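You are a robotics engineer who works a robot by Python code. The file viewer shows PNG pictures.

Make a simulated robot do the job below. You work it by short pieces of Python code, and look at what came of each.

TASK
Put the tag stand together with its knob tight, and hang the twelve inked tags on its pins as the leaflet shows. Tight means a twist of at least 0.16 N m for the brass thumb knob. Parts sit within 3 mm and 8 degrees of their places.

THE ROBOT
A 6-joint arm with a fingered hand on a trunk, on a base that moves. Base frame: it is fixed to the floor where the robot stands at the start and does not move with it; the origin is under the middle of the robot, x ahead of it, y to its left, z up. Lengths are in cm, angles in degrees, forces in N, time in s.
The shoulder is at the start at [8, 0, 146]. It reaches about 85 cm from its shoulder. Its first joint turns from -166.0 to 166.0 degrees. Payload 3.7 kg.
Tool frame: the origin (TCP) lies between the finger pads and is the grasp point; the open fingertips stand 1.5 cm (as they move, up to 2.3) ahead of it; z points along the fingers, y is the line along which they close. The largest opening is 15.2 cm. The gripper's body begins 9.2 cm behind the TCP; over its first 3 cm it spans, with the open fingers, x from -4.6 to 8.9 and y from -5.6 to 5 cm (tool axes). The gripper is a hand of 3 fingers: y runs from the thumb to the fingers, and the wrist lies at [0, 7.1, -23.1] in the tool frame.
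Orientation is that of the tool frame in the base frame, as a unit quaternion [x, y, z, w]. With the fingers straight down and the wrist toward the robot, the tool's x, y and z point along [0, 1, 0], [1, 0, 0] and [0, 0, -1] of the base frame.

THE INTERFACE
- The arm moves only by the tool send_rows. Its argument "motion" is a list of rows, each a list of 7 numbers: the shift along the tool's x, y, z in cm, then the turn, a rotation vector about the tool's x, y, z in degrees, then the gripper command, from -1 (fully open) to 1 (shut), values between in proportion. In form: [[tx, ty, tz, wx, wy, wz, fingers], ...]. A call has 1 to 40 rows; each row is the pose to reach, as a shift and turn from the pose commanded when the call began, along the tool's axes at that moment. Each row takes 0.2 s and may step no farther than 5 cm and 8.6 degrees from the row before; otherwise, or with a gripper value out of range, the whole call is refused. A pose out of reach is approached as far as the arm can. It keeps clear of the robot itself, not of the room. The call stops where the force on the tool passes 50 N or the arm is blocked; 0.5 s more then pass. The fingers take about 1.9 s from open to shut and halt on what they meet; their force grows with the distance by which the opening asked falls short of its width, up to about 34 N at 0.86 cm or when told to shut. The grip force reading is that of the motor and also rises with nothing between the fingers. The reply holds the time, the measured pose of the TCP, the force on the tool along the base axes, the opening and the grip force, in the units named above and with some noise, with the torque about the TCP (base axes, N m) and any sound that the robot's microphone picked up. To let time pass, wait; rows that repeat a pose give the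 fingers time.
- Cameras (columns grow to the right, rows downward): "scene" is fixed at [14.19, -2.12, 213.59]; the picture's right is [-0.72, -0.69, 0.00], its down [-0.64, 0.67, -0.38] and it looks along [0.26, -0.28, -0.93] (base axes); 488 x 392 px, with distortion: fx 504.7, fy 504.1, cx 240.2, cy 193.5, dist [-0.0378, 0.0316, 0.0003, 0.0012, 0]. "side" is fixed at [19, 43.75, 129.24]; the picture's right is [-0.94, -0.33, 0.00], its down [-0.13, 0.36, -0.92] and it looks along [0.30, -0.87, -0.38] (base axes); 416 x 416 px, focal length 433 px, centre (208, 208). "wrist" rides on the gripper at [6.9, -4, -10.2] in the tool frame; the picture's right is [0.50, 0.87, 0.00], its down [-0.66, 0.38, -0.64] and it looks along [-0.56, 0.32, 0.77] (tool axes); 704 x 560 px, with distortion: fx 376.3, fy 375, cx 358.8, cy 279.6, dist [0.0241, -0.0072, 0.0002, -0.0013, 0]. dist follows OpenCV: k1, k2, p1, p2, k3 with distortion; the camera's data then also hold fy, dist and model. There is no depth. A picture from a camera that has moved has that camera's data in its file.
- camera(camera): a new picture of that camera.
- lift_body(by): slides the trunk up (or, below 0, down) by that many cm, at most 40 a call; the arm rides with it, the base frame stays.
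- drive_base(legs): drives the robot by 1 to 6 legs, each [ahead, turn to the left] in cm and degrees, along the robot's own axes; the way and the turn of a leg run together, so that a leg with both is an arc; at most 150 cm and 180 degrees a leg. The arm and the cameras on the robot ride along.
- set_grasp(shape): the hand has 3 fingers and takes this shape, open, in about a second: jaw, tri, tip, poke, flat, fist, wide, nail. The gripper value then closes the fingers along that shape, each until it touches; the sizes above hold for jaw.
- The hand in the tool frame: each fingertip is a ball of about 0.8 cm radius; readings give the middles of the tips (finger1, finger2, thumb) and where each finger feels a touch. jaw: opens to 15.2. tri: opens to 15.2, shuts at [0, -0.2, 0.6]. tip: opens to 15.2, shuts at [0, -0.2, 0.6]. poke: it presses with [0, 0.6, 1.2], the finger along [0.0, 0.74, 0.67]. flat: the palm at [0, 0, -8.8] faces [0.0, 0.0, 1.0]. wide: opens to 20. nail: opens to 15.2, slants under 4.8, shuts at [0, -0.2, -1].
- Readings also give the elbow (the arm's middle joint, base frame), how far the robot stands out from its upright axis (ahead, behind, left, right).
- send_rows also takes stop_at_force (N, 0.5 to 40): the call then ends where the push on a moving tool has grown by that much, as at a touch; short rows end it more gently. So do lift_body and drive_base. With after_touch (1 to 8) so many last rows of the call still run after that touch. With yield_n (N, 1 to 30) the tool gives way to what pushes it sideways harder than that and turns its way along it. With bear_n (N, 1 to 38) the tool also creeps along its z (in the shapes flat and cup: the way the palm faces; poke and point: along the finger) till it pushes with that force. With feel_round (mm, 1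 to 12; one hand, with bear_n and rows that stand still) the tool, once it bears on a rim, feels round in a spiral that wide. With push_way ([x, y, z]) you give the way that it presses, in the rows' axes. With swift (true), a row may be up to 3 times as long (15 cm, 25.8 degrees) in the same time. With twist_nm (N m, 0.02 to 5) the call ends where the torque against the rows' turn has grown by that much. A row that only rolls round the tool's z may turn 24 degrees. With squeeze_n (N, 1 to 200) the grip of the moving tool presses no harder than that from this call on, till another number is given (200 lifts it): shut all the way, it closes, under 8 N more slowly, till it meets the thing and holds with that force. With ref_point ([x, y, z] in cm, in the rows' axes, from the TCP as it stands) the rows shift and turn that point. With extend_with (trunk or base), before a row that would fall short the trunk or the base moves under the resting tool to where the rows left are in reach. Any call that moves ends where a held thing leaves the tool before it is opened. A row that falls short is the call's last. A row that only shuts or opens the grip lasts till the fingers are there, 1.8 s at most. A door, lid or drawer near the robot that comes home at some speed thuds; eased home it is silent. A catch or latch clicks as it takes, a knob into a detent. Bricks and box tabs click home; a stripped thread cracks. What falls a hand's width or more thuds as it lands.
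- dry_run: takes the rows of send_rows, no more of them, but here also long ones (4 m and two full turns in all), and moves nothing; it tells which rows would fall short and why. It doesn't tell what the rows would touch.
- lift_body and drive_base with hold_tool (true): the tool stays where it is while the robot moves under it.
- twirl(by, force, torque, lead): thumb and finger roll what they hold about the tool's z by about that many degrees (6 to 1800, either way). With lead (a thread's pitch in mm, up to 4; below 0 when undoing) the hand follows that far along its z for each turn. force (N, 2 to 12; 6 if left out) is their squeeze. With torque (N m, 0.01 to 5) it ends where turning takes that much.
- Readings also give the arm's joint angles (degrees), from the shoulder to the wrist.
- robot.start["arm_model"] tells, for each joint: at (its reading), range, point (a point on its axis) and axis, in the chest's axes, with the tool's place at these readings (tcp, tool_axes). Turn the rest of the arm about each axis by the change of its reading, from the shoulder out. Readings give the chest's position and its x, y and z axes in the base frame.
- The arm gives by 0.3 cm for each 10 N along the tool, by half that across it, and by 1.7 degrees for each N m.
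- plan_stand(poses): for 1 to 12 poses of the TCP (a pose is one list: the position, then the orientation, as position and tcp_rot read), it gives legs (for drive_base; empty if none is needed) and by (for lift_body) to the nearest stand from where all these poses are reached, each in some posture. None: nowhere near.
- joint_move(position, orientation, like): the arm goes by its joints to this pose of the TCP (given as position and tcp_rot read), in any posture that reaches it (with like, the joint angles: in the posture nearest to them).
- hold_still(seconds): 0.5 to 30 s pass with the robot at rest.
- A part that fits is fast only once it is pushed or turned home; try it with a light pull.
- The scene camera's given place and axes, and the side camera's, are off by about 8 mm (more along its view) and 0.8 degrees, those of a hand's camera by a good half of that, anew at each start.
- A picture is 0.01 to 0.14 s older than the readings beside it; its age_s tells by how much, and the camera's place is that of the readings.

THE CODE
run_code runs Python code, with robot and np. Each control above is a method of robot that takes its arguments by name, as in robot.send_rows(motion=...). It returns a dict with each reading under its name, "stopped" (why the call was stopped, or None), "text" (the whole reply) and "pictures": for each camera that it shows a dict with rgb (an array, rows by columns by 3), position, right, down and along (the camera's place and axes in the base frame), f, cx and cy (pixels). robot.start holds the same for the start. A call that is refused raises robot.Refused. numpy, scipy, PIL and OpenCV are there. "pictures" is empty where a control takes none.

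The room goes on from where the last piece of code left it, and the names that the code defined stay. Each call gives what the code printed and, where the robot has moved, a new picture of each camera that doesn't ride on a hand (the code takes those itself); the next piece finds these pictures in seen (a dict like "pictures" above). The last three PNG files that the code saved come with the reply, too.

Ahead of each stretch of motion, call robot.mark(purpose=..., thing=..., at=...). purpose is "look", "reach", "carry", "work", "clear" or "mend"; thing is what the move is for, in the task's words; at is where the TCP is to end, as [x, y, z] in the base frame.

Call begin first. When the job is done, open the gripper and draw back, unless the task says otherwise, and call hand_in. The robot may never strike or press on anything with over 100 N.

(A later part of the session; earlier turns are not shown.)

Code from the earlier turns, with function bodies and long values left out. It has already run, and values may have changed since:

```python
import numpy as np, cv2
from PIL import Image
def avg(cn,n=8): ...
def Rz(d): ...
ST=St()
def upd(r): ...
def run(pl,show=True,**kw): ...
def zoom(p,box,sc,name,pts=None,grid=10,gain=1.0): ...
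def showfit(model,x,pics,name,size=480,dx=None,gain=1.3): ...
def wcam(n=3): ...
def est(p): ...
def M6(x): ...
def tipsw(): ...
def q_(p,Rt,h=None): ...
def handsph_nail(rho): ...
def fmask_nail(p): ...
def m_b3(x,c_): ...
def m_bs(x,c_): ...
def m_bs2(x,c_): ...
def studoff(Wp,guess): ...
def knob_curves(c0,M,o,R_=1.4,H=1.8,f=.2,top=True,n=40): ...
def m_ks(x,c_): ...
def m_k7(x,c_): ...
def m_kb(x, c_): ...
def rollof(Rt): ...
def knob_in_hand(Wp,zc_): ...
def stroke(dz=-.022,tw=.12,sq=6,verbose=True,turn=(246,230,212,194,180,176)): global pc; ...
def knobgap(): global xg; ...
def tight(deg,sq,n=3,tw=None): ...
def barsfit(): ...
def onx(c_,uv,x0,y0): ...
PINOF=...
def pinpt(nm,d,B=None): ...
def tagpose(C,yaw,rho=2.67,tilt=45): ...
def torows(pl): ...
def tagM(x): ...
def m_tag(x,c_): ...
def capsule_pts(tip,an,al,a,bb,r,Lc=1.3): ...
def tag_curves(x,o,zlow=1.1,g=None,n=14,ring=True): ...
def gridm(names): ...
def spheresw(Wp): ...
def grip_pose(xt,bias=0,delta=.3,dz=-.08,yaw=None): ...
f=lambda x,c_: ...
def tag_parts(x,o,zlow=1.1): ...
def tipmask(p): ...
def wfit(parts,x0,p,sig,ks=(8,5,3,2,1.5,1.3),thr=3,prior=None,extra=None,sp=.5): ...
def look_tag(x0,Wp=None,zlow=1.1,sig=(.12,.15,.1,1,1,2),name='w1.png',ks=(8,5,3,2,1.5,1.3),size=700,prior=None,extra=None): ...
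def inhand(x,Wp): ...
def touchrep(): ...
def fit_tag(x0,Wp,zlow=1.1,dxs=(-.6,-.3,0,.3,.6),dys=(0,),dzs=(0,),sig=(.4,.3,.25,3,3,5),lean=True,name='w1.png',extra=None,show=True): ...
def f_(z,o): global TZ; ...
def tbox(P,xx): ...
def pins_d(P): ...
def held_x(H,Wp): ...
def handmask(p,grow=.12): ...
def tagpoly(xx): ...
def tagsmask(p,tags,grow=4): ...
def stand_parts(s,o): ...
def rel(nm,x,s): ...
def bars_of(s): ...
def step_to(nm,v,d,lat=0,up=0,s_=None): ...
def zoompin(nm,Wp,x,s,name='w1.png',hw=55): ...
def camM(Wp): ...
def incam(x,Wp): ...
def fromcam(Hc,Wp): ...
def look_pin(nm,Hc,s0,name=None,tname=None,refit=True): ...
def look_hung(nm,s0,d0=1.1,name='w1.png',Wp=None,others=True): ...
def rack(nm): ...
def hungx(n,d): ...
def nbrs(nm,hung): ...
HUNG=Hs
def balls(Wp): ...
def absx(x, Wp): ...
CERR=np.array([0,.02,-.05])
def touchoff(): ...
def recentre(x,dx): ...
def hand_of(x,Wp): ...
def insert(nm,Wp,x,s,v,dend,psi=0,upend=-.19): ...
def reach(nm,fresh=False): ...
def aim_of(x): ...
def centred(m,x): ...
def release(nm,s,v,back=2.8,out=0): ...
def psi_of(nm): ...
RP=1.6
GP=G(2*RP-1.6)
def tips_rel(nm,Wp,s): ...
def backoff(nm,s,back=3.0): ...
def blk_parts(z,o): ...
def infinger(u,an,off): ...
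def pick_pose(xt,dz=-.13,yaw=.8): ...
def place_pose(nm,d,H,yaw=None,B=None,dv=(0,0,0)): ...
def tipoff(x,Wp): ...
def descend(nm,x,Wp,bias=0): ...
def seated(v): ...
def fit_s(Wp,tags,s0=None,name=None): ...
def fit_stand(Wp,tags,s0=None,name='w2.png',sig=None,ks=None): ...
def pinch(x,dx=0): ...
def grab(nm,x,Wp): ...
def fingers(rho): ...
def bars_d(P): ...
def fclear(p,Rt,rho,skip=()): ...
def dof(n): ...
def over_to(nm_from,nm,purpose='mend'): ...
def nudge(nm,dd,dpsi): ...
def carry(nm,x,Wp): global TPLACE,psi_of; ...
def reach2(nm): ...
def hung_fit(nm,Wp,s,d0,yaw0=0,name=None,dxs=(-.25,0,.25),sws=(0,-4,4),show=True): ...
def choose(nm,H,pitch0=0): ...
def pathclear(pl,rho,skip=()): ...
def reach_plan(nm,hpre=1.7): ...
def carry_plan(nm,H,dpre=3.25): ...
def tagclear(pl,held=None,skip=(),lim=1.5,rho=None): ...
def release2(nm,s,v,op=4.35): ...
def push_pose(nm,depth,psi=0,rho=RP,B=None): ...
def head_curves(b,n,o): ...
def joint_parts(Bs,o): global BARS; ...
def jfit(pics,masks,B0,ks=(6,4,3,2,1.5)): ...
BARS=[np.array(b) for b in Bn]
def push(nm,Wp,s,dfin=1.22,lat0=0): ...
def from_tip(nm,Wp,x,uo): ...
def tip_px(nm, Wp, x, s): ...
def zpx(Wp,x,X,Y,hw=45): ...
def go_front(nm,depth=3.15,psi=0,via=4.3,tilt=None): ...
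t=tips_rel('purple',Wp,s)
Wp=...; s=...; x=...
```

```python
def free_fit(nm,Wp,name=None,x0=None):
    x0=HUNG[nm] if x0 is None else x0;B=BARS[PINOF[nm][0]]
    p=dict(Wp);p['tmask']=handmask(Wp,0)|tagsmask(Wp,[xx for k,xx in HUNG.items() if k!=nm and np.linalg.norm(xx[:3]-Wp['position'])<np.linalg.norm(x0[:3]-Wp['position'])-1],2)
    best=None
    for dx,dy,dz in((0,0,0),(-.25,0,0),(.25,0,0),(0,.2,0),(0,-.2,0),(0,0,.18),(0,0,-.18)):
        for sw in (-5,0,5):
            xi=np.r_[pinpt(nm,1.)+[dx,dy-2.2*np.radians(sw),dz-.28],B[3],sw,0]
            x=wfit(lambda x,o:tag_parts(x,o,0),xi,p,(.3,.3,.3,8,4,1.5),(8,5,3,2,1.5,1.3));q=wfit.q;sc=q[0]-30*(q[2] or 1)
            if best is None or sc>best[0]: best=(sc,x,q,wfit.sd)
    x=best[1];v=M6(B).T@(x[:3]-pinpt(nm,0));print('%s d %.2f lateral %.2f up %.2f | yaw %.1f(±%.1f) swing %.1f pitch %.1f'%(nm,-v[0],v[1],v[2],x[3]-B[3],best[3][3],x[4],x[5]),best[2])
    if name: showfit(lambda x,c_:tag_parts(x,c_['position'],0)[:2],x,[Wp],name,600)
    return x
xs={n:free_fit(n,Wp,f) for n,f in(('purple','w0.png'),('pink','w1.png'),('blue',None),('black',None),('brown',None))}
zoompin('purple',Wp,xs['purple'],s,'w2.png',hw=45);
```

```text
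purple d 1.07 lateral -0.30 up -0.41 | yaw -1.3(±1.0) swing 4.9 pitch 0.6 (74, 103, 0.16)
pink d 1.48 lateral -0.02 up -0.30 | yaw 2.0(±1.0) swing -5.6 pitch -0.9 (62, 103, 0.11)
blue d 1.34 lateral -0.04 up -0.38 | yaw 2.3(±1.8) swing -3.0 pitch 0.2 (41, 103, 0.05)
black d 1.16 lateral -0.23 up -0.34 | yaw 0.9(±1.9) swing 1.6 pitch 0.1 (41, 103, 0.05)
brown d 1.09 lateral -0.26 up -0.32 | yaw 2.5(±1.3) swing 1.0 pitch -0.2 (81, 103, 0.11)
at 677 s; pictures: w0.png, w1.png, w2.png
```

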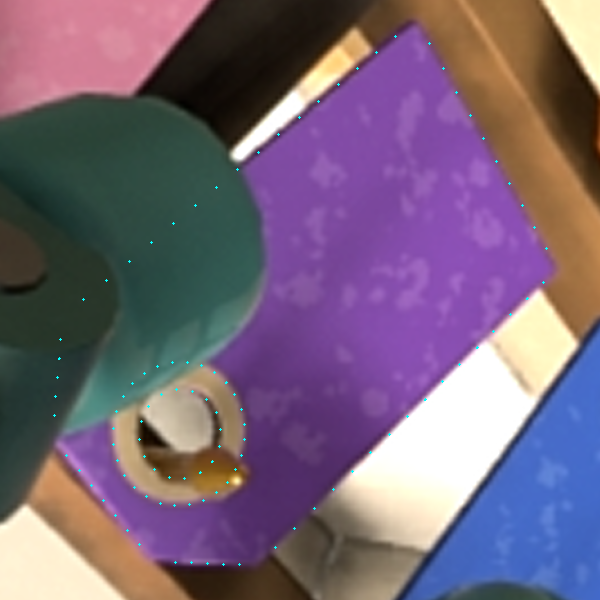

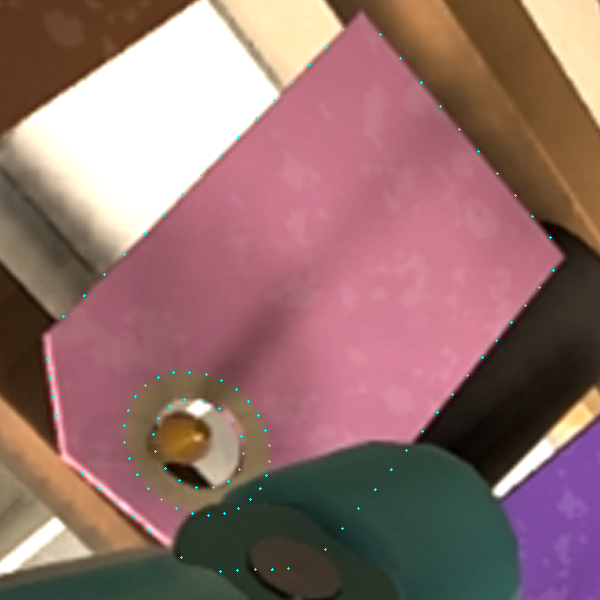

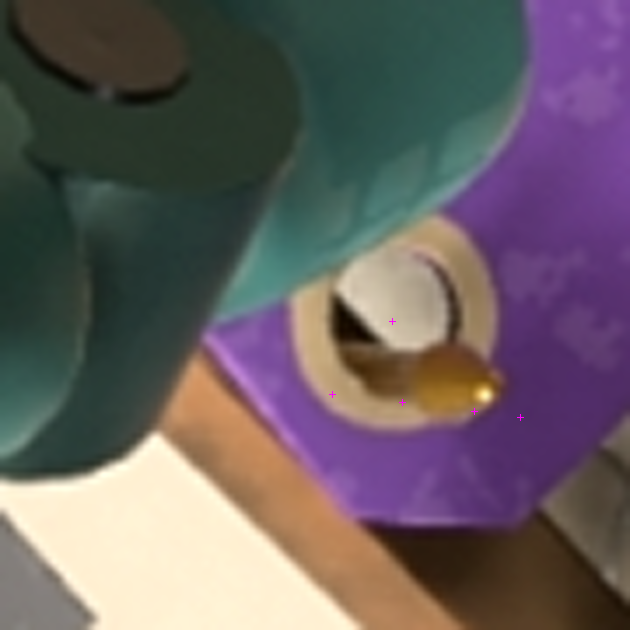

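```python
from_tip('purple',Wp,xs['purple'],zpx(Wp,xs['purple'],500,391))
HUNG['purple']=np.r_[pinpt('purple',1.)+[0,-.2,-.28],-2,5,0];HUNG['pink']=np.r_[pinpt('pink',1.15)+[0,.2,-.28],1,-5,0]
HUNG['brown']=np.r_[pinpt('brown',.87)+[0,-.05,-.28],2,1.2,0];HUNG['orange']=np.r_[pinpt('orange',1.17)+[0,0,-.28],-4.6,0,0]
out=reach2('yellow')
if out:
  Wp,x=out
  if np.abs((x-rack('yellow'))[:3]).max()<.5 and fit_tag.q[0]>60:
    Wp,x,m,ok=grab('yellow',x,Wp)
    if ok:
        out=carry('yellow',x,Wp)
        if out: Wp,x,s,v=out
```

```text
purple by tip: d 1.09 lateral -0.23
12 rows; qmin [ -25.   10.    0.   86.  -53.  -77. -119.] qmax [  1.  24.   0. 124. -32. -70. -89.] end [-25.  23.   0.  86. -53. -70. -89.] 
   {'tags': (-3.1, 30, 11)}
{'hand-rgreen': (0.34, 23, 11), 'hand-ryellow': (0.26, 32, 11)}
  stand clearances {'pins': (1.11, 16, 0)}
  stopped None err [0.31 0.1  0.21]
tag [53.67, -19.34, 85.9, 0.63, -0.41, 3.5] [0.08, 0.05, 0.05, 0.72, 0.54, 0.93] (89, 93, 0.17)
pinch centre rel. hole when closed [-0.28  0.12  1.58] rho 2.85 each [[-0.25, 2.61, 1.66], [-0.19, -2.37, 1.6]]
  vs rack [ 0.36 -0.02  0.   -0.17 -0.41  3.5 ]
1 rows; qmin [-24.  24.   0.  82. -54. -67. -86.] qmax [-24.  24.   0.  82. -54. -67. -86.] end [-24.  24.   0.  82. -54. -67. -86.] 
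   {'table': (1.3, 30, 0), 'tags': (-3.9, 29, 0)}
{}
  stopped None err [0.03 0.02 0.09] F [0.3, 0.8, -0.6] None
tag [53.79, -19.33, 85.87, 0.83, -1.09, 5.03] [0.08, 0.05, 0.04, 0.77, 0.68, 1.01] (81, 93, 0.19)
pinch centre rel. hole when closed [-0.03 -0.07 -0.14] rho 2.85 each [[0.01, 2.42, -0.02], [0.04, -2.56, -0.14]]
touch-tip (world) [(1, [-0.09, -0.61, 0.01]), (2, [-0.12, 0.63, -0.12])] rho [2.32 2.61 2.62] F 1.5
tag [53.67, -19.33, 85.85, 0.96, -1.53, 3.15] [0.09, 0.06, 0.04, 0.95, 0.69, 1.07] (76, 93, 0.21)
pinch centre rel. hole when closed [ 0.09 -0.08  0.02] rho 2.62 each [[0.08, 2.14, 0.04], [0.05, -2.31, -0.05]]
  grip ok True
  choose (46, 9, {'bar': 0.17, 'pins': 0.09, 'pink': -0.08, 'orange': -0.27, 'brown': 0.43})
17 rows; qmin [ -25.    0.    0.   82.  -54.  -74. -128.] qmax [ 14.  24.   0. 119. -12. -44. -86.] end [  13.    7.    0.  108.  -14.  -44. -126.] 
   {'tags': (-4.1, 29, 0), 'bars': (-0.6, 48, 16)}
{'hand-rgreen': (0.5, 23, 0), 'hand-pins': (0.6, 31, 14), 'tag-pins': (0.56, 17, 14)}
  stand clearances {}
  stopped None err [ 0.22 -0.    0.06]
touch-tip (world) [(1, [-0.17, -0.71, -0.08]), (2, [-0.09, 0.64, -0.16])] rho [2.32 2.61 2.62] F 1.9
tag [46.44, -41.36, 89.84, 10.55, 1.42, -6.45] [0.08, 0.06, 0.03, 0.77, 0.58, 0.62] (79, 103, 0.11)
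  moved in hand [-0.19 -0.12  0.04  3.81  2.85 -0.8 ]
stand [-0.0, -0.01, -0.0, 0.19, 0.18, -0.05, -0.02, -0.0] [0.05, 0.02, 0.02, 0.21, 0.32, 0.36, 0.02, 0.03] (73, 573, 0.17)
yellow d 3.26  lateral -0.15  up 0.12  yaw 12.6
at 686 s; pictures: scene, side, w2.png, w1.png
```

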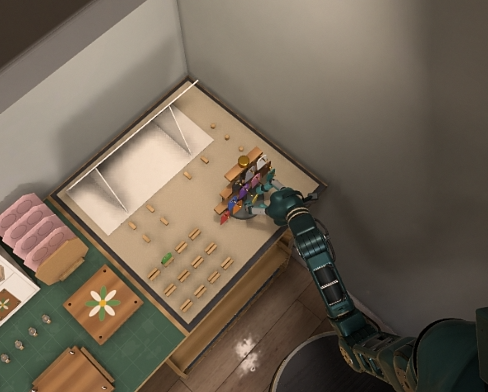

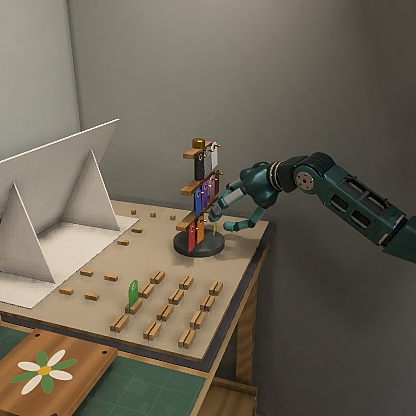

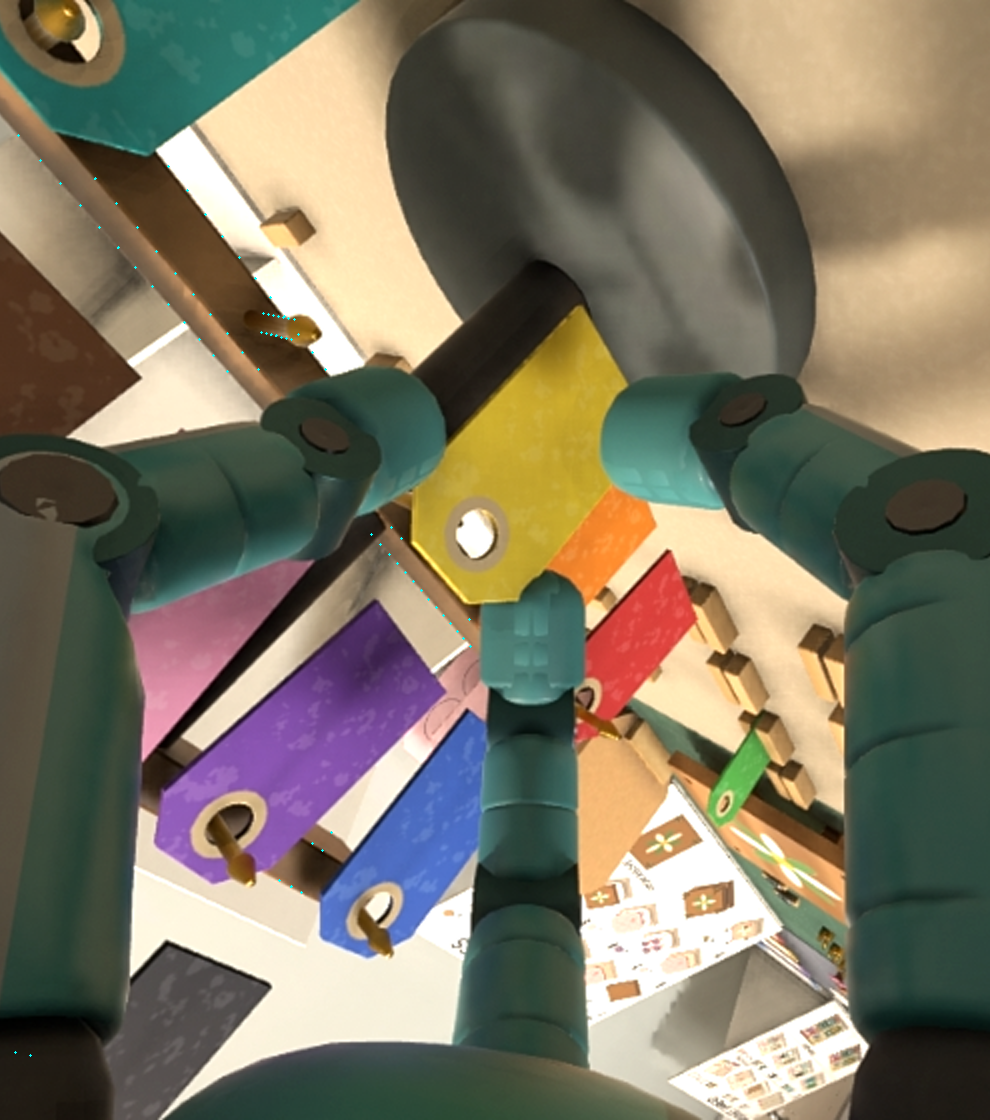

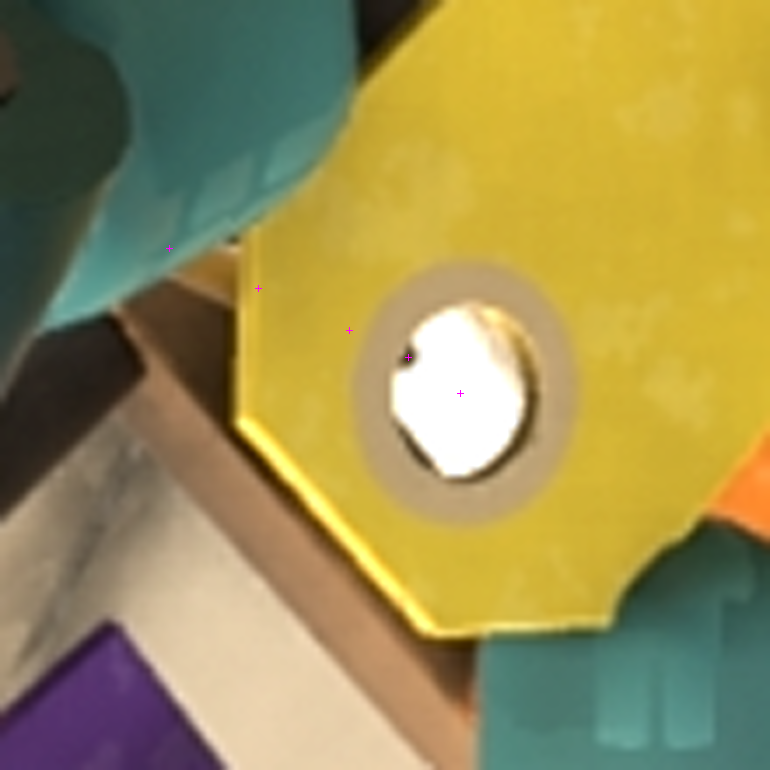

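```python
x=fit_tag(x,Wp,zlow=0,dxs=(-.15,0,.15),lean=False,sig=(.2,.2,.2,3,3,4),name='w0.png');v=rel('yellow',x,s)
H=hand_of(x,Wp);m=tipoff(x,Wp)
for tilt in(46,50):
  for psi in(3,6,9,12,15):
        Rt=tagpose([0,0,0],BARS[0][3]+psi,tilt=tilt)[1];p=pinpt('yellow',1.72)+[0,0,-.19]-Rt@H[0]
        print(tilt,psi,fclear(p,Rt,2.62),fclear(p-[.06,0,0],Rt,2.9))
```

```text
tag [46.41, -41.39, 89.85, 10.82, 1.53, -6.74] [0.09, 0.07, 0.03, 0.84, 0.6, 0.69] (79, 103, 0.12)
yellow d 3.30  lateral -0.18  up 0.14  yaw 12.9
pinch centre rel. hole when closed [ 0.34  0.01 -0.06] rho 2.62 each [[0.47, 2.23, -0.17], [0.15, -2.2, 0.0]]
46 3 {'bar': 0.3, 'pins': 0.25, 'pink': 0.18, 'orange': -0.66, 'purple': 0.48} {'bar': 0.25, 'pins': 0.09, 'pink': 0.11, 'orange': -0.77, 'purple': 0.41}
46 6 {'bar': 0.18, 'pins': 0.27, 'pink': 0.02, 'orange': -0.55} {'bar': 0.11, 'pins': 0.1, 'pink': -0.06, 'orange': -0.62, 'brown': 0.53, 'purple': 0.57}
46 9 {'bar': 0.05, 'pins': 0.29, 'pink': -0.13, 'orange': -0.43, 'brown': 0.55} {'bar': -0.02, 'pins': 0.12, 'pink': -0.23, 'orange': -0.48, 'brown': 0.36}
46 12 {'bar': -0.08, 'pins': 0.31, 'pink': -0.3, 'orange': -0.3, 'brown': 0.39} {'bar': -0.16, 'pins': 0.14, 'pink': -0.37, 'orange': -0.33, 'brown': 0.21}
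46 15 {'bar': -0.2, 'pins': 0.33, 'pink': -0.49, 'orange': -0.17, 'brown': 0.22} {'bar': -0.29, 'pins': 0.18, 'pink': -0.58, 'orange': -0.18, 'brown': 0.06}
50 3 {'bar': 0.31, 'pins': 0.24, 'pink': 0.31, 'orange': -0.65, 'purple': 0.57} {'bar': 0.27, 'pins': 0.09, 'pink': 0.23, 'orange': -0.76, 'purple': 0.51}
50 6 {'bar': 0.18, 'pins': 0.26, 'pink': 0.15, 'orange': -0.54} {'bar': 0.13, 'pins': 0.1, 'pink': 0.07, 'orange': -0.61}
50 9 {'bar': 0.06, 'pins': 0.28, 'pink': -0.0, 'orange': -0.42} {'bar': -0.01, 'pins': 0.12, 'pink': -0.1, 'orange': -0.46, 'brown': 0.47}
50 12 {'bar': -0.07, 'pins': 0.29, 'pink': -0.14, 'orange': -0.29, 'brown': 0.49} {'bar': -0.15, 'pins': 0.15, 'pink': -0.25, 'orange': -0.32, 'brown': 0.3}
50 15 {'bar': -0.19, 'pins': 0.31, 'pink': -0.33, 'orange': -0.16, 'brown': 0.32} {'bar': -0.28, 'pins': 0.2, 'pink': -0.42, 'orange': -0.17, 'brown': 0.15}
at 686 s; pictures: w0.png
```

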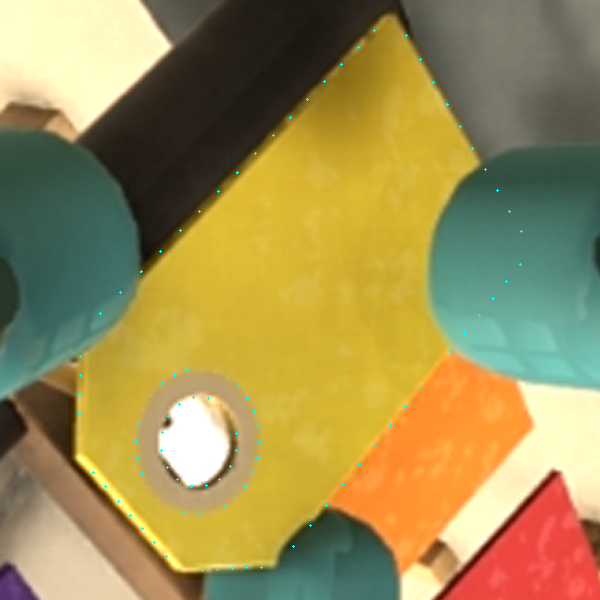

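```python
def insert2(nm,Wp,x,s,v,dend,psi0=0,upend=-.17):
    Hc=incam(x,Wp);B=bars_of(s)[PINOF[nm][0]];M=M6(B);H=hand_of(x,Wp)
    err=est(Wp)[0]-ST.cp;hole0=ST.cp+ST.cR@H[0];R0=ST.cR.copy();base=hole0-M@v+.7*(err-CERR);d0=-v[0]
    rows=[(d0-.15,0,.5),(max(2.8,d0-.4),0,1),(2.6,0,1),(2.3,0,1),(1.95,0,1),(dend,0,1),(dend,upend,1)];pl=[]
    for d,u,a in rows:
        Rt=Rz(psi0*a)@R0;pl.append((base+M@[-d,0,u]-Rt@H[0],Rt,ST.g))
    r=run(pl,show=False);print('  stopped',r['stopped'],'err',(ST.p-ST.cp).round(2),'F',r['contact_force']);touchrep()
    Wp,x,s,v=look_pin(nm,Hc,s);zoompin(nm,Wp,x,s);return Wp,x,s,v
v=(v+np.array([-3.2,-.11,.11]))/2
Wp,x,s,v=insert2('yellow',Wp,x,s,v,1.68,psi0=-4);Image.fromarray(Wp['rgb']).save('w0.png')
```

```text
stopped None err [ 0.12  0.19 -0.02] F [0.2, 0.5, 0.1]
touch-tip (world) [(1, [-0.13, -0.66, -0.15]), (2, [-0.12, 0.59, -0.18])] rho [2.32 2.61 2.62] F 2.4
  tag moved in hand [-0.01, 0.01, -0.0, -0.91, -0.74, -0.22] (79, 103, 0.16)
stand [-0.05, -0.01, -0.05, 0.23, 0.1, 0.0, -0.03, 0.0] [0.05, 0.02, 0.02, 0.25, 0.28, 0.4, 0.02, 0.03] (63, 573, 0.34)
yellow d 1.81  lateral 0.04  up -0.18  yaw 8.2
at 688 s; pictures: scene, side, w1.png, w0.png
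```

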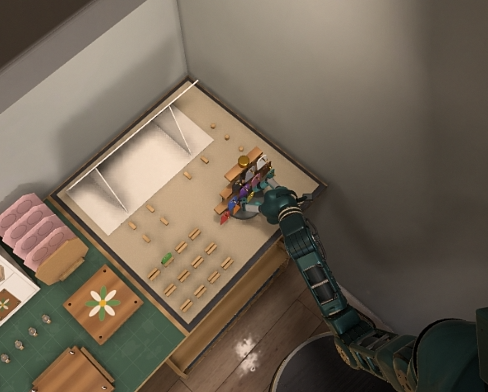

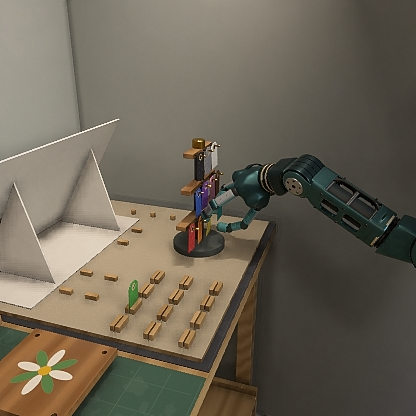

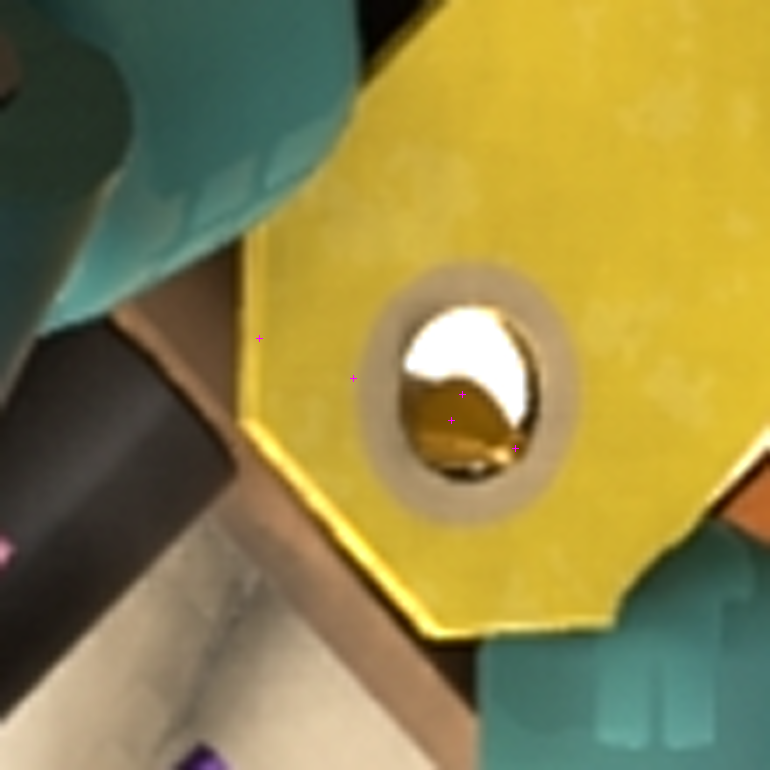

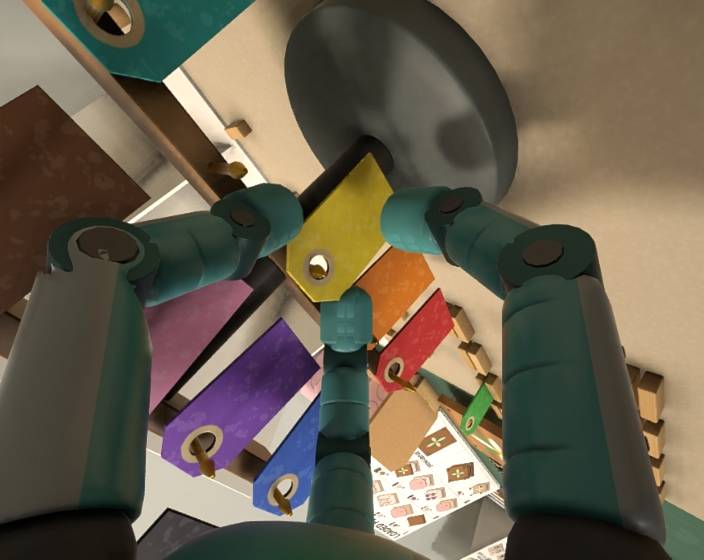

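```python
Hc=incam(x,Wp);ax=M6(BARS[0])@[1,0,0];p0=ST.cp.copy()
r=run([(p0+ax*a+[0,0,-.03],ST.cR,ST.g) for a in(.14,.27)],show=False);touchrep();print((ST.p-ST.cp).round(2))
Wp,x,s,v=look_pin('yellow',Hc,s);zoompin('yellow',Wp,x,s,'w2.png')
if 1.35<-v[0]<1.7 and abs(v[1])<.22:
    Wp,s=release2('yellow',s,v,op=4.45);x,v=hung_fit('yellow',Wp,s,1.6,8,name='w0.png')
```

```text
no touch
[ 0.07 -0.06 -0.05]
  tag moved in hand [0.02, -0.03, -0.01, 0.17, -0.02, -1.21] (26, 103, 0.28)
stand [0.02, 0.02, -0.03, 0.21, 0.22, 0.0, -0.01, 0.0] [0.05, 0.02, 0.02, 0.25, 0.27, 0.4, 0.02, 0.03] (62, 573, 0.34)
yellow d 1.47  lateral -0.02  up -0.30  yaw 8.5
  stopped None None err [ 0.1   0.   -0.01] [1.77 1.83 1.75]
stand [0.04, -0.03, -0.09, 0.32, 0.24, 0.0, -0.01, 0.0] [0.05, 0.02, 0.01, 0.26, 0.3, 0.4, 0.02, 0.03] (76, 573, 0.27)
  tips rel. pin root (depth, lateral, up) [[3.27, 1.56, -0.22], [3.41, -1.54, -0.33]]
yellow d 1.01 lateral 0.03 up -0.34 | yaw 11.1 swing -1.8 pitch 0.3 (36, 103, 0.43)
at 693 s; pictures: scene, side, w2.png, w1.png, w0.png
```

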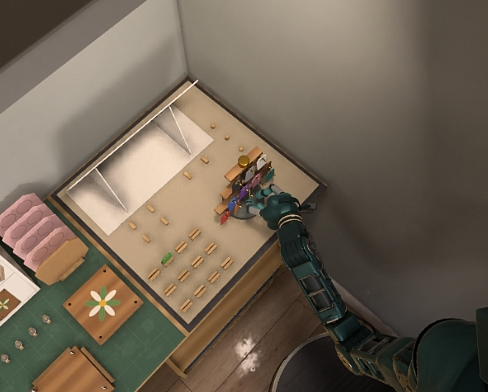

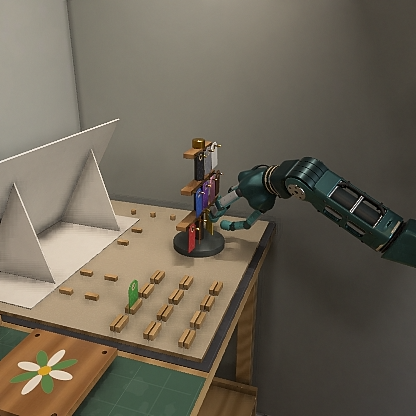

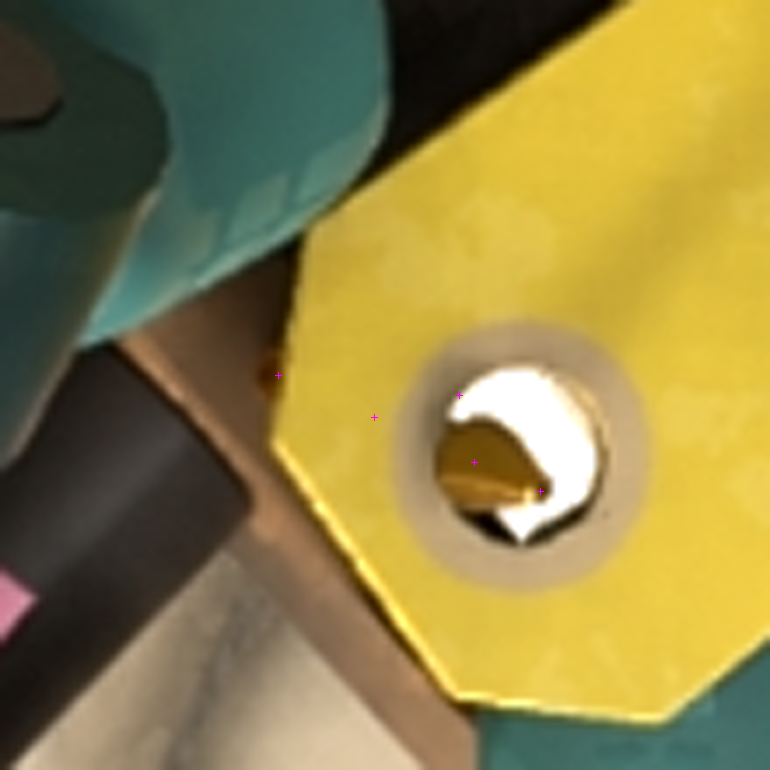

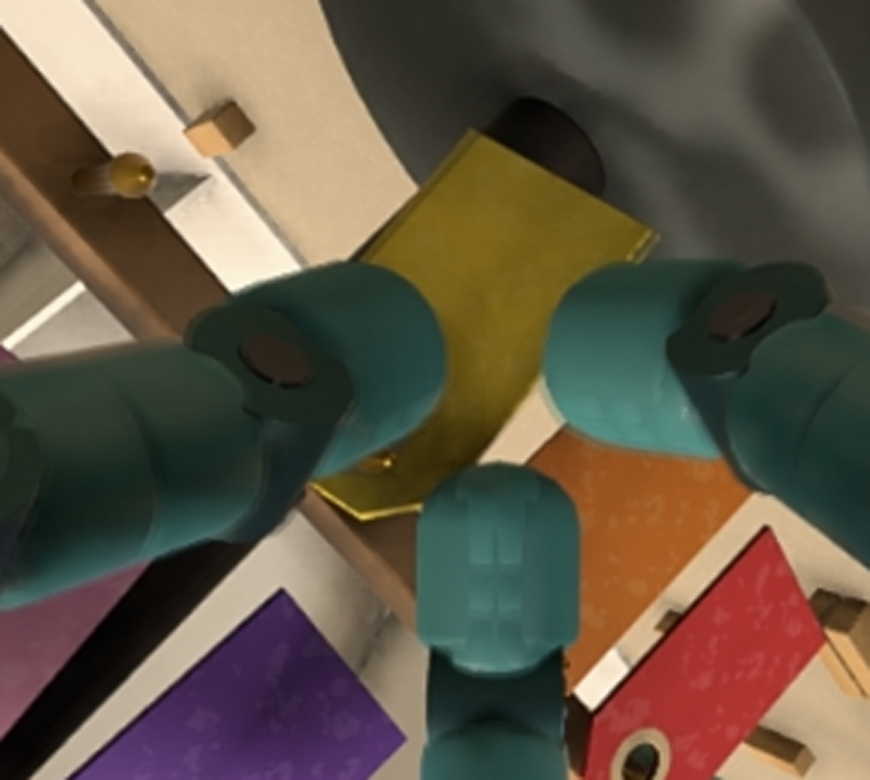

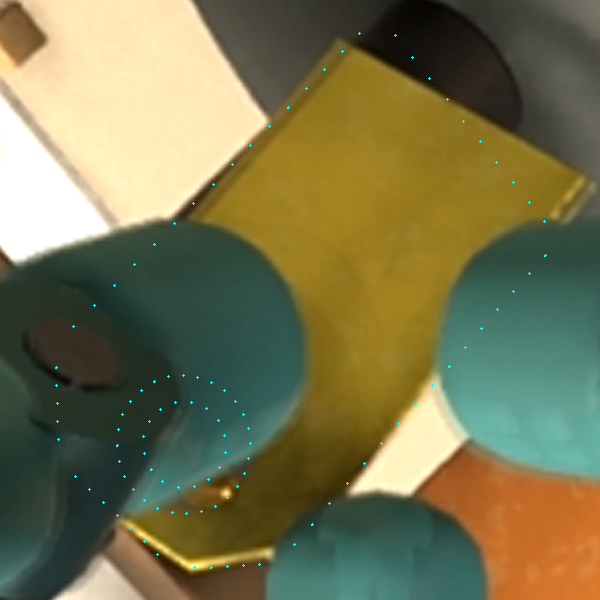

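```python
r=upd(robot.hold_still(seconds=2))
Wp=wcam(3);s=fit_stand(Wp,list(HUNG.values())+[hungx('yellow',1.8)],name=None);tips_rel('yellow',Wp,s)
p=dict(Wp);p['tmask']=handmask(Wp,0);B=bars_of(s)[0];res=[]
for yaw in(15,25,35,45):
    for d0 in(1.2,1.6,2.0,2.3):
        def ex(x):
            v=M6(B).T@(x[:3]-pinpt('yellow',0,B));return np.r_[v[1]/.15,(v[2]+.22)/.08]
        xx=wfit(lambda x,o:tag_parts(x,o,0),np.r_[pinpt('yellow',d0,B)+[0,0,-.22],yaw,0,0],p,(.4,.3,.2,10,4,3),(12,8,5,3,2,1.5),extra=ex);res.append((wfit.q[0]-30*(wfit.q[2] or 1),xx,wfit.q))
res.sort(key=lambda a:-a[0])
for a in res[:4]: print(a[1].round(2),a[2]);rel('yellow',a[1],s)
x=res[0][1];showfit(lambda x,c_:tag_parts(x,c_['position'],0)[:2],x,[Wp],'w0.png',600);zoompin('yellow',Wp,x,s,'w2.png',hw=45)
Sd=avg('side',4);zoom(Sd,(175,185,255,255),10,'w1.png',gain=1.6);
```

```text
stand [0.04, -0.03, -0.08, 0.3, 0.24, 0.0, -0.01, 0.0] [0.05, 0.02, 0.01, 0.27, 0.3, 0.4, 0.02, 0.03] (75, 573, 0.26)
  tips rel. pin root (depth, lateral, up) [[3.34, 1.4, -0.39], [3.41, -1.4, -0.41]]
[ 48.3  -41.42  89.43  46.05  -4.43   2.89] (35, 103, 0.13)
yellow d 1.44  lateral -0.11  up -0.21  yaw 48.0
[ 48.35 -41.4   89.41  45.84  -4.36   3.18] (35, 103, 0.14)
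yellow d 1.40  lateral -0.09  up -0.23  yaw 47.8
[ 48.3  -41.42  89.43  45.9   -4.45   2.81] (35, 103, 0.14)
yellow d 1.44  lateral -0.11  up -0.22  yaw 47.9
[ 48.3  -41.42  89.43  45.75  -4.48   2.74] (35, 103, 0.15)
yellow d 1.45  lateral -0.11  up -0.22  yaw 47.7
at 695 s; pictures: scene, side, w0.png, w2.png, w1.png
```

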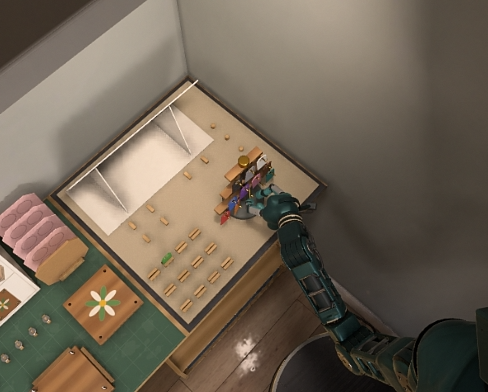

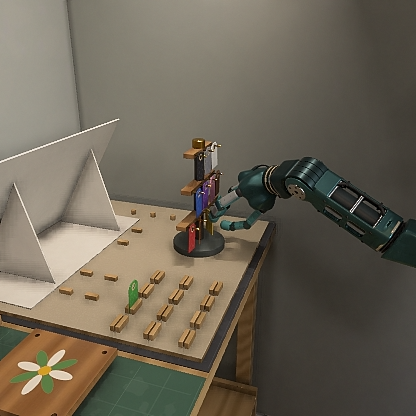

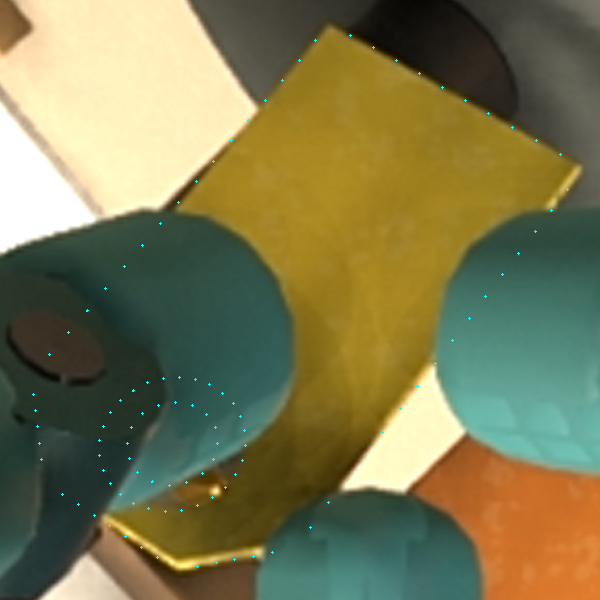

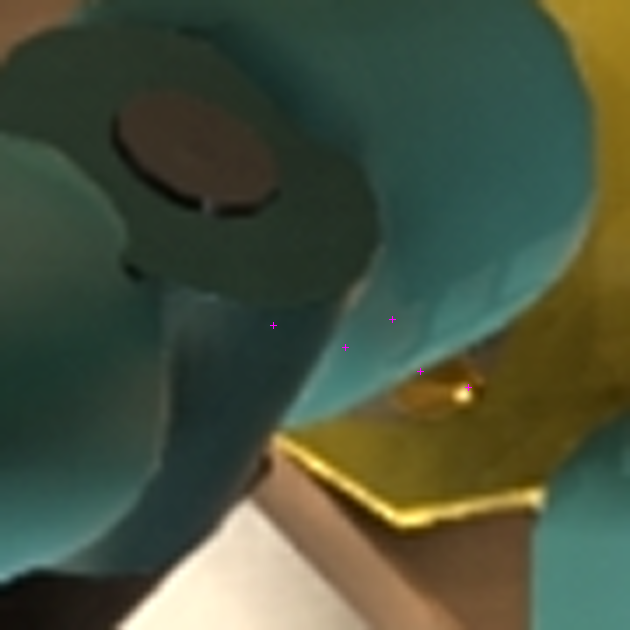

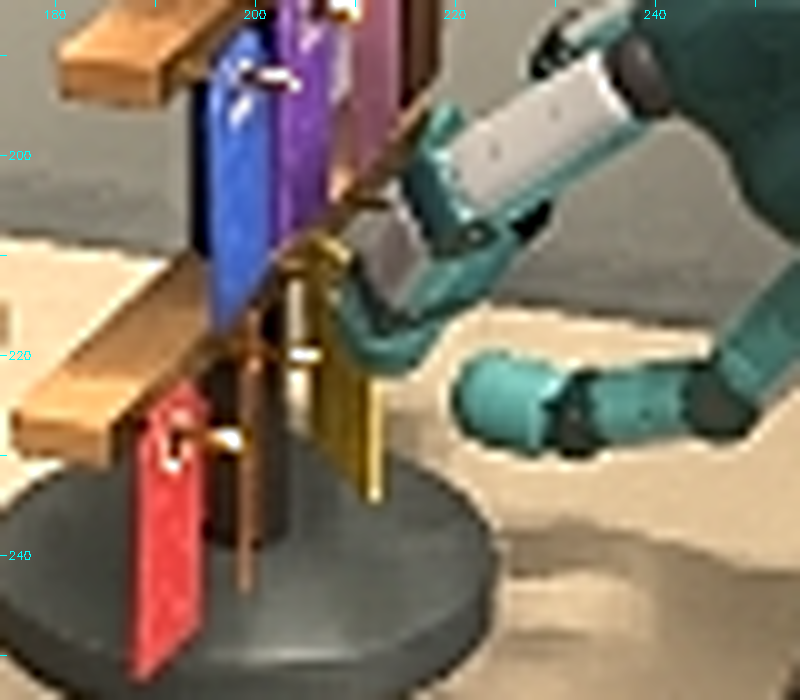

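```python
B=BARS[0];M=M6(B);t=tips_rel('yellow',Wp,s).mean(0);err=est(Wp)[0]-ST.cp
base=ST.cp-M@np.array([-t[0],t[1],t[2]])+.7*(err-CERR)
wp=[(3.75,-.1),(3.88,-.45),(3.75,-.62),(3.5,-.58),(3.25,-.44),(3.0,-.28),(2.75,-.13),(2.55,-.03),(2.4,0)]
pl=[(base+M@[-d,l,-.36],ST.cR,GP) for d,l in wp];print([fclear(a,b,1.63) for a,b,_ in pl])
robot.mark(purpose='mend',thing='yellow tag',at=(base+M@[-2.02,0,-.36]).round(1).tolist())
r=run(pl,show=False,stop_at_force=3);print(r['stopped'],r.get('touch'),(ST.p-ST.cp).round(2))
Wp=wcam(3);s=fit_stand(Wp,list(HUNG.values())+[hungx('yellow',1.3)],name=None);tips_rel('yellow',Wp,s)
for y0 in(0,15): x,v=hung_fit('yellow',Wp,s,1.3,y0,name='w0.png' if y0==0 else None)
zoom(Wp,(180,110,470,370),3,'w1.png',grid=0);
```

```text
tips rel. pin root (depth, lateral, up) [[3.34, 1.4, -0.39], [3.41, -1.4, -0.41]]
[{}, {'pins': 0.45}, {'pins': 0.24}, {'pins': 0.09}, {'pins': 0.06}, {'pins': 0.12}, {'pins': 0.22}, {'pins': 0.32, 'orange': 0.6}, {'pins': 0.35, 'orange': 0.46}]
stopped in row 5: the force on the tool changed by as much as was asked; the commanded pose now lies on the row's line, as far along as the tool got [None, [-1.96, 0.53, 1.36], None] [0. 0. 0.]
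stand [-0.05, -0.03, 0.07, 0.26, 0.38, 0.0, -0.02, 0.0] [0.05, 0.01, 0.01, 0.23, 0.32, 0.4, 0.02, 0.03] (74, 573, 0.31)
  tips rel. pin root (depth, lateral, up) [[3.62, 0.91, -0.45], [3.66, -1.98, -0.53]]
yellow d 1.23 lateral -0.02 up -0.26 | yaw -1.9 swing 0.6 pitch 2.5 (25, 103, 0.24)
yellow d 0.99 lateral 0.07 up -0.30 | yaw 16.9 swing -2.4 pitch 1.7 (27, 103, 0.39)
at 697 s; pictures: scene, side, w0.png, w1.png
```

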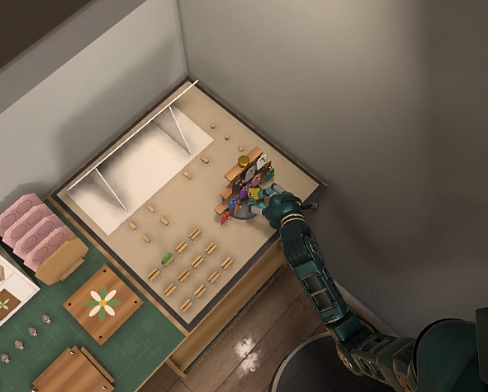

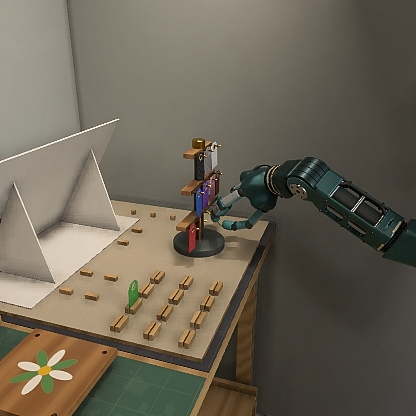

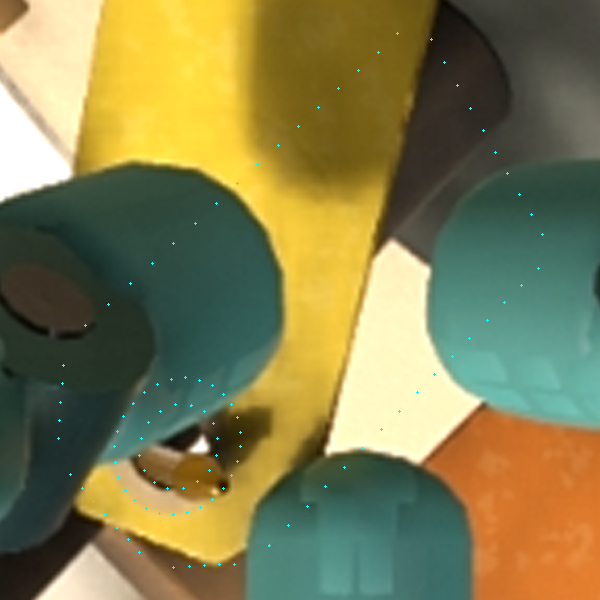

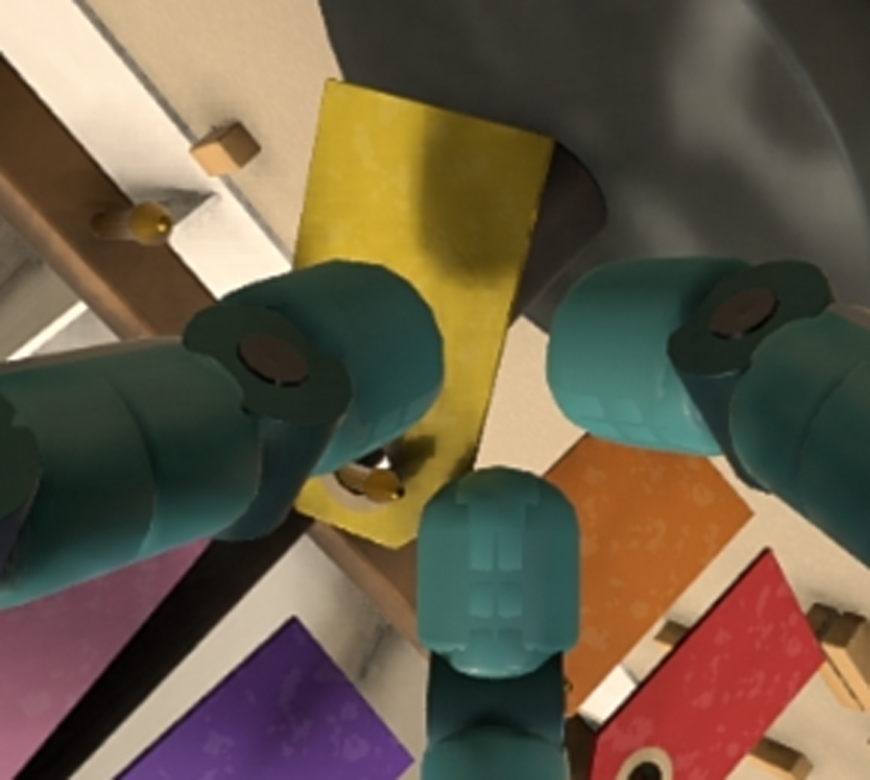

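```python
t=tips_rel('yellow',Wp,s).mean(0);base=ST.cp-M@np.array([-t[0],t[1],t[2]])
wp=[(3.75,-.53,-.49),(3.88,-.5,-.49),(4.02,-.5,-.49),(4.2,-.55,-.52),(4.4,-.9,-.75),(4.3,-1.25,-1.0),(4.15,-1.32,-1.05)]
pl=[(base+M@[-d,l,u],ST.cR,GP) for d,l,u in wp]
robot.mark(purpose='mend',thing='yellow tag',at=pl[-1][0].round(1).tolist())
r=run(pl,show=False);print(r['stopped'],r.get('touch'),(ST.p-ST.cp).round(2))
r=upd(robot.hold_still(seconds=2))
def wide_fit(nm,Wp,s,yaws=(0,15,30,45),ds=(1.0,1.4,1.8),name='w0.png'):
    p=dict(Wp);p['tmask']=handmask(Wp,0);B=bars_of(s)[PINOF[nm][0]];res=[]
    def ex(x):
        v=M6(B).T@(x[:3]-pinpt(nm,0,B));return np.r_[v[1]/.15,(v[2]+.24)/.08]
    for yaw in yaws:
        for d0 in ds:
            xx=wfit(lambda x,o:tag_parts(x,o,0),np.r_[pinpt(nm,d0,B)+[0,0,-.24],B[3]+yaw,0,0],p,(.4,.3,.2,10,4,2),(12,8,5,3,2,1.5),extra=ex);res.append((wfit.q[0]-30*(wfit.q[2] or 1),xx,wfit.q))
    res.sort(key=lambda a:-a[0]);x=res[0][1];print(x.round(2),res[0][2]);v=rel(nm,x,s)
    if name: showfit(lambda x,c_:tag_parts(x,c_['position'],0)[:2],x,[Wp],name,600)
    return x,v
Wp=wcam(3);s=fit_stand(Wp,list(HUNG.values())+[hungx('yellow',1.8)],name=None);tips_rel('yellow',Wp,s)
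x,v=wide_fit('yellow',Wp,s);xo,vo=wide_fit('orange',Wp,s,yaws=(10,20,30),ds=(1.,1.2),name=None);zoom(Wp,(180,110,470,370),3,'w1.png',grid=0)
Sd=avg('side',4);zoom(Sd,(175,185,255,255),10,'w2.png',gain=1.6);
```

```text
tips rel. pin root (depth, lateral, up) [[3.62, 0.91, -0.45], [3.66, -1.98, -0.53]]
None None [-0.04  0.03  0.03]
stand [0.03, -0.02, -0.02, 0.14, 0.21, -0.04, -0.01, -0.01] [0.05, 0.01, 0.02, 0.26, 0.35, 0.37, 0.02, 0.02] (49, 573, 0.16)
  tips rel. pin root (depth, lateral, up) [[4.24, 0.03, -1.05], [4.27, -2.73, -1.1]]
[ 48.36 -41.28  89.45  15.48  -3.89  -1.35] (63, 103, 0.09)
yellow d 1.39  lateral 0.01  up -0.25  yaw 17.6
[ 48.66 -36.78  89.55  25.29   4.87  -1.76] (21, 103, 0.06)
orange d 1.25  lateral 0.13  up -0.16  yaw 27.4
at 701 s; pictures: scene, side, w0.png, w1.png, w2.png
```

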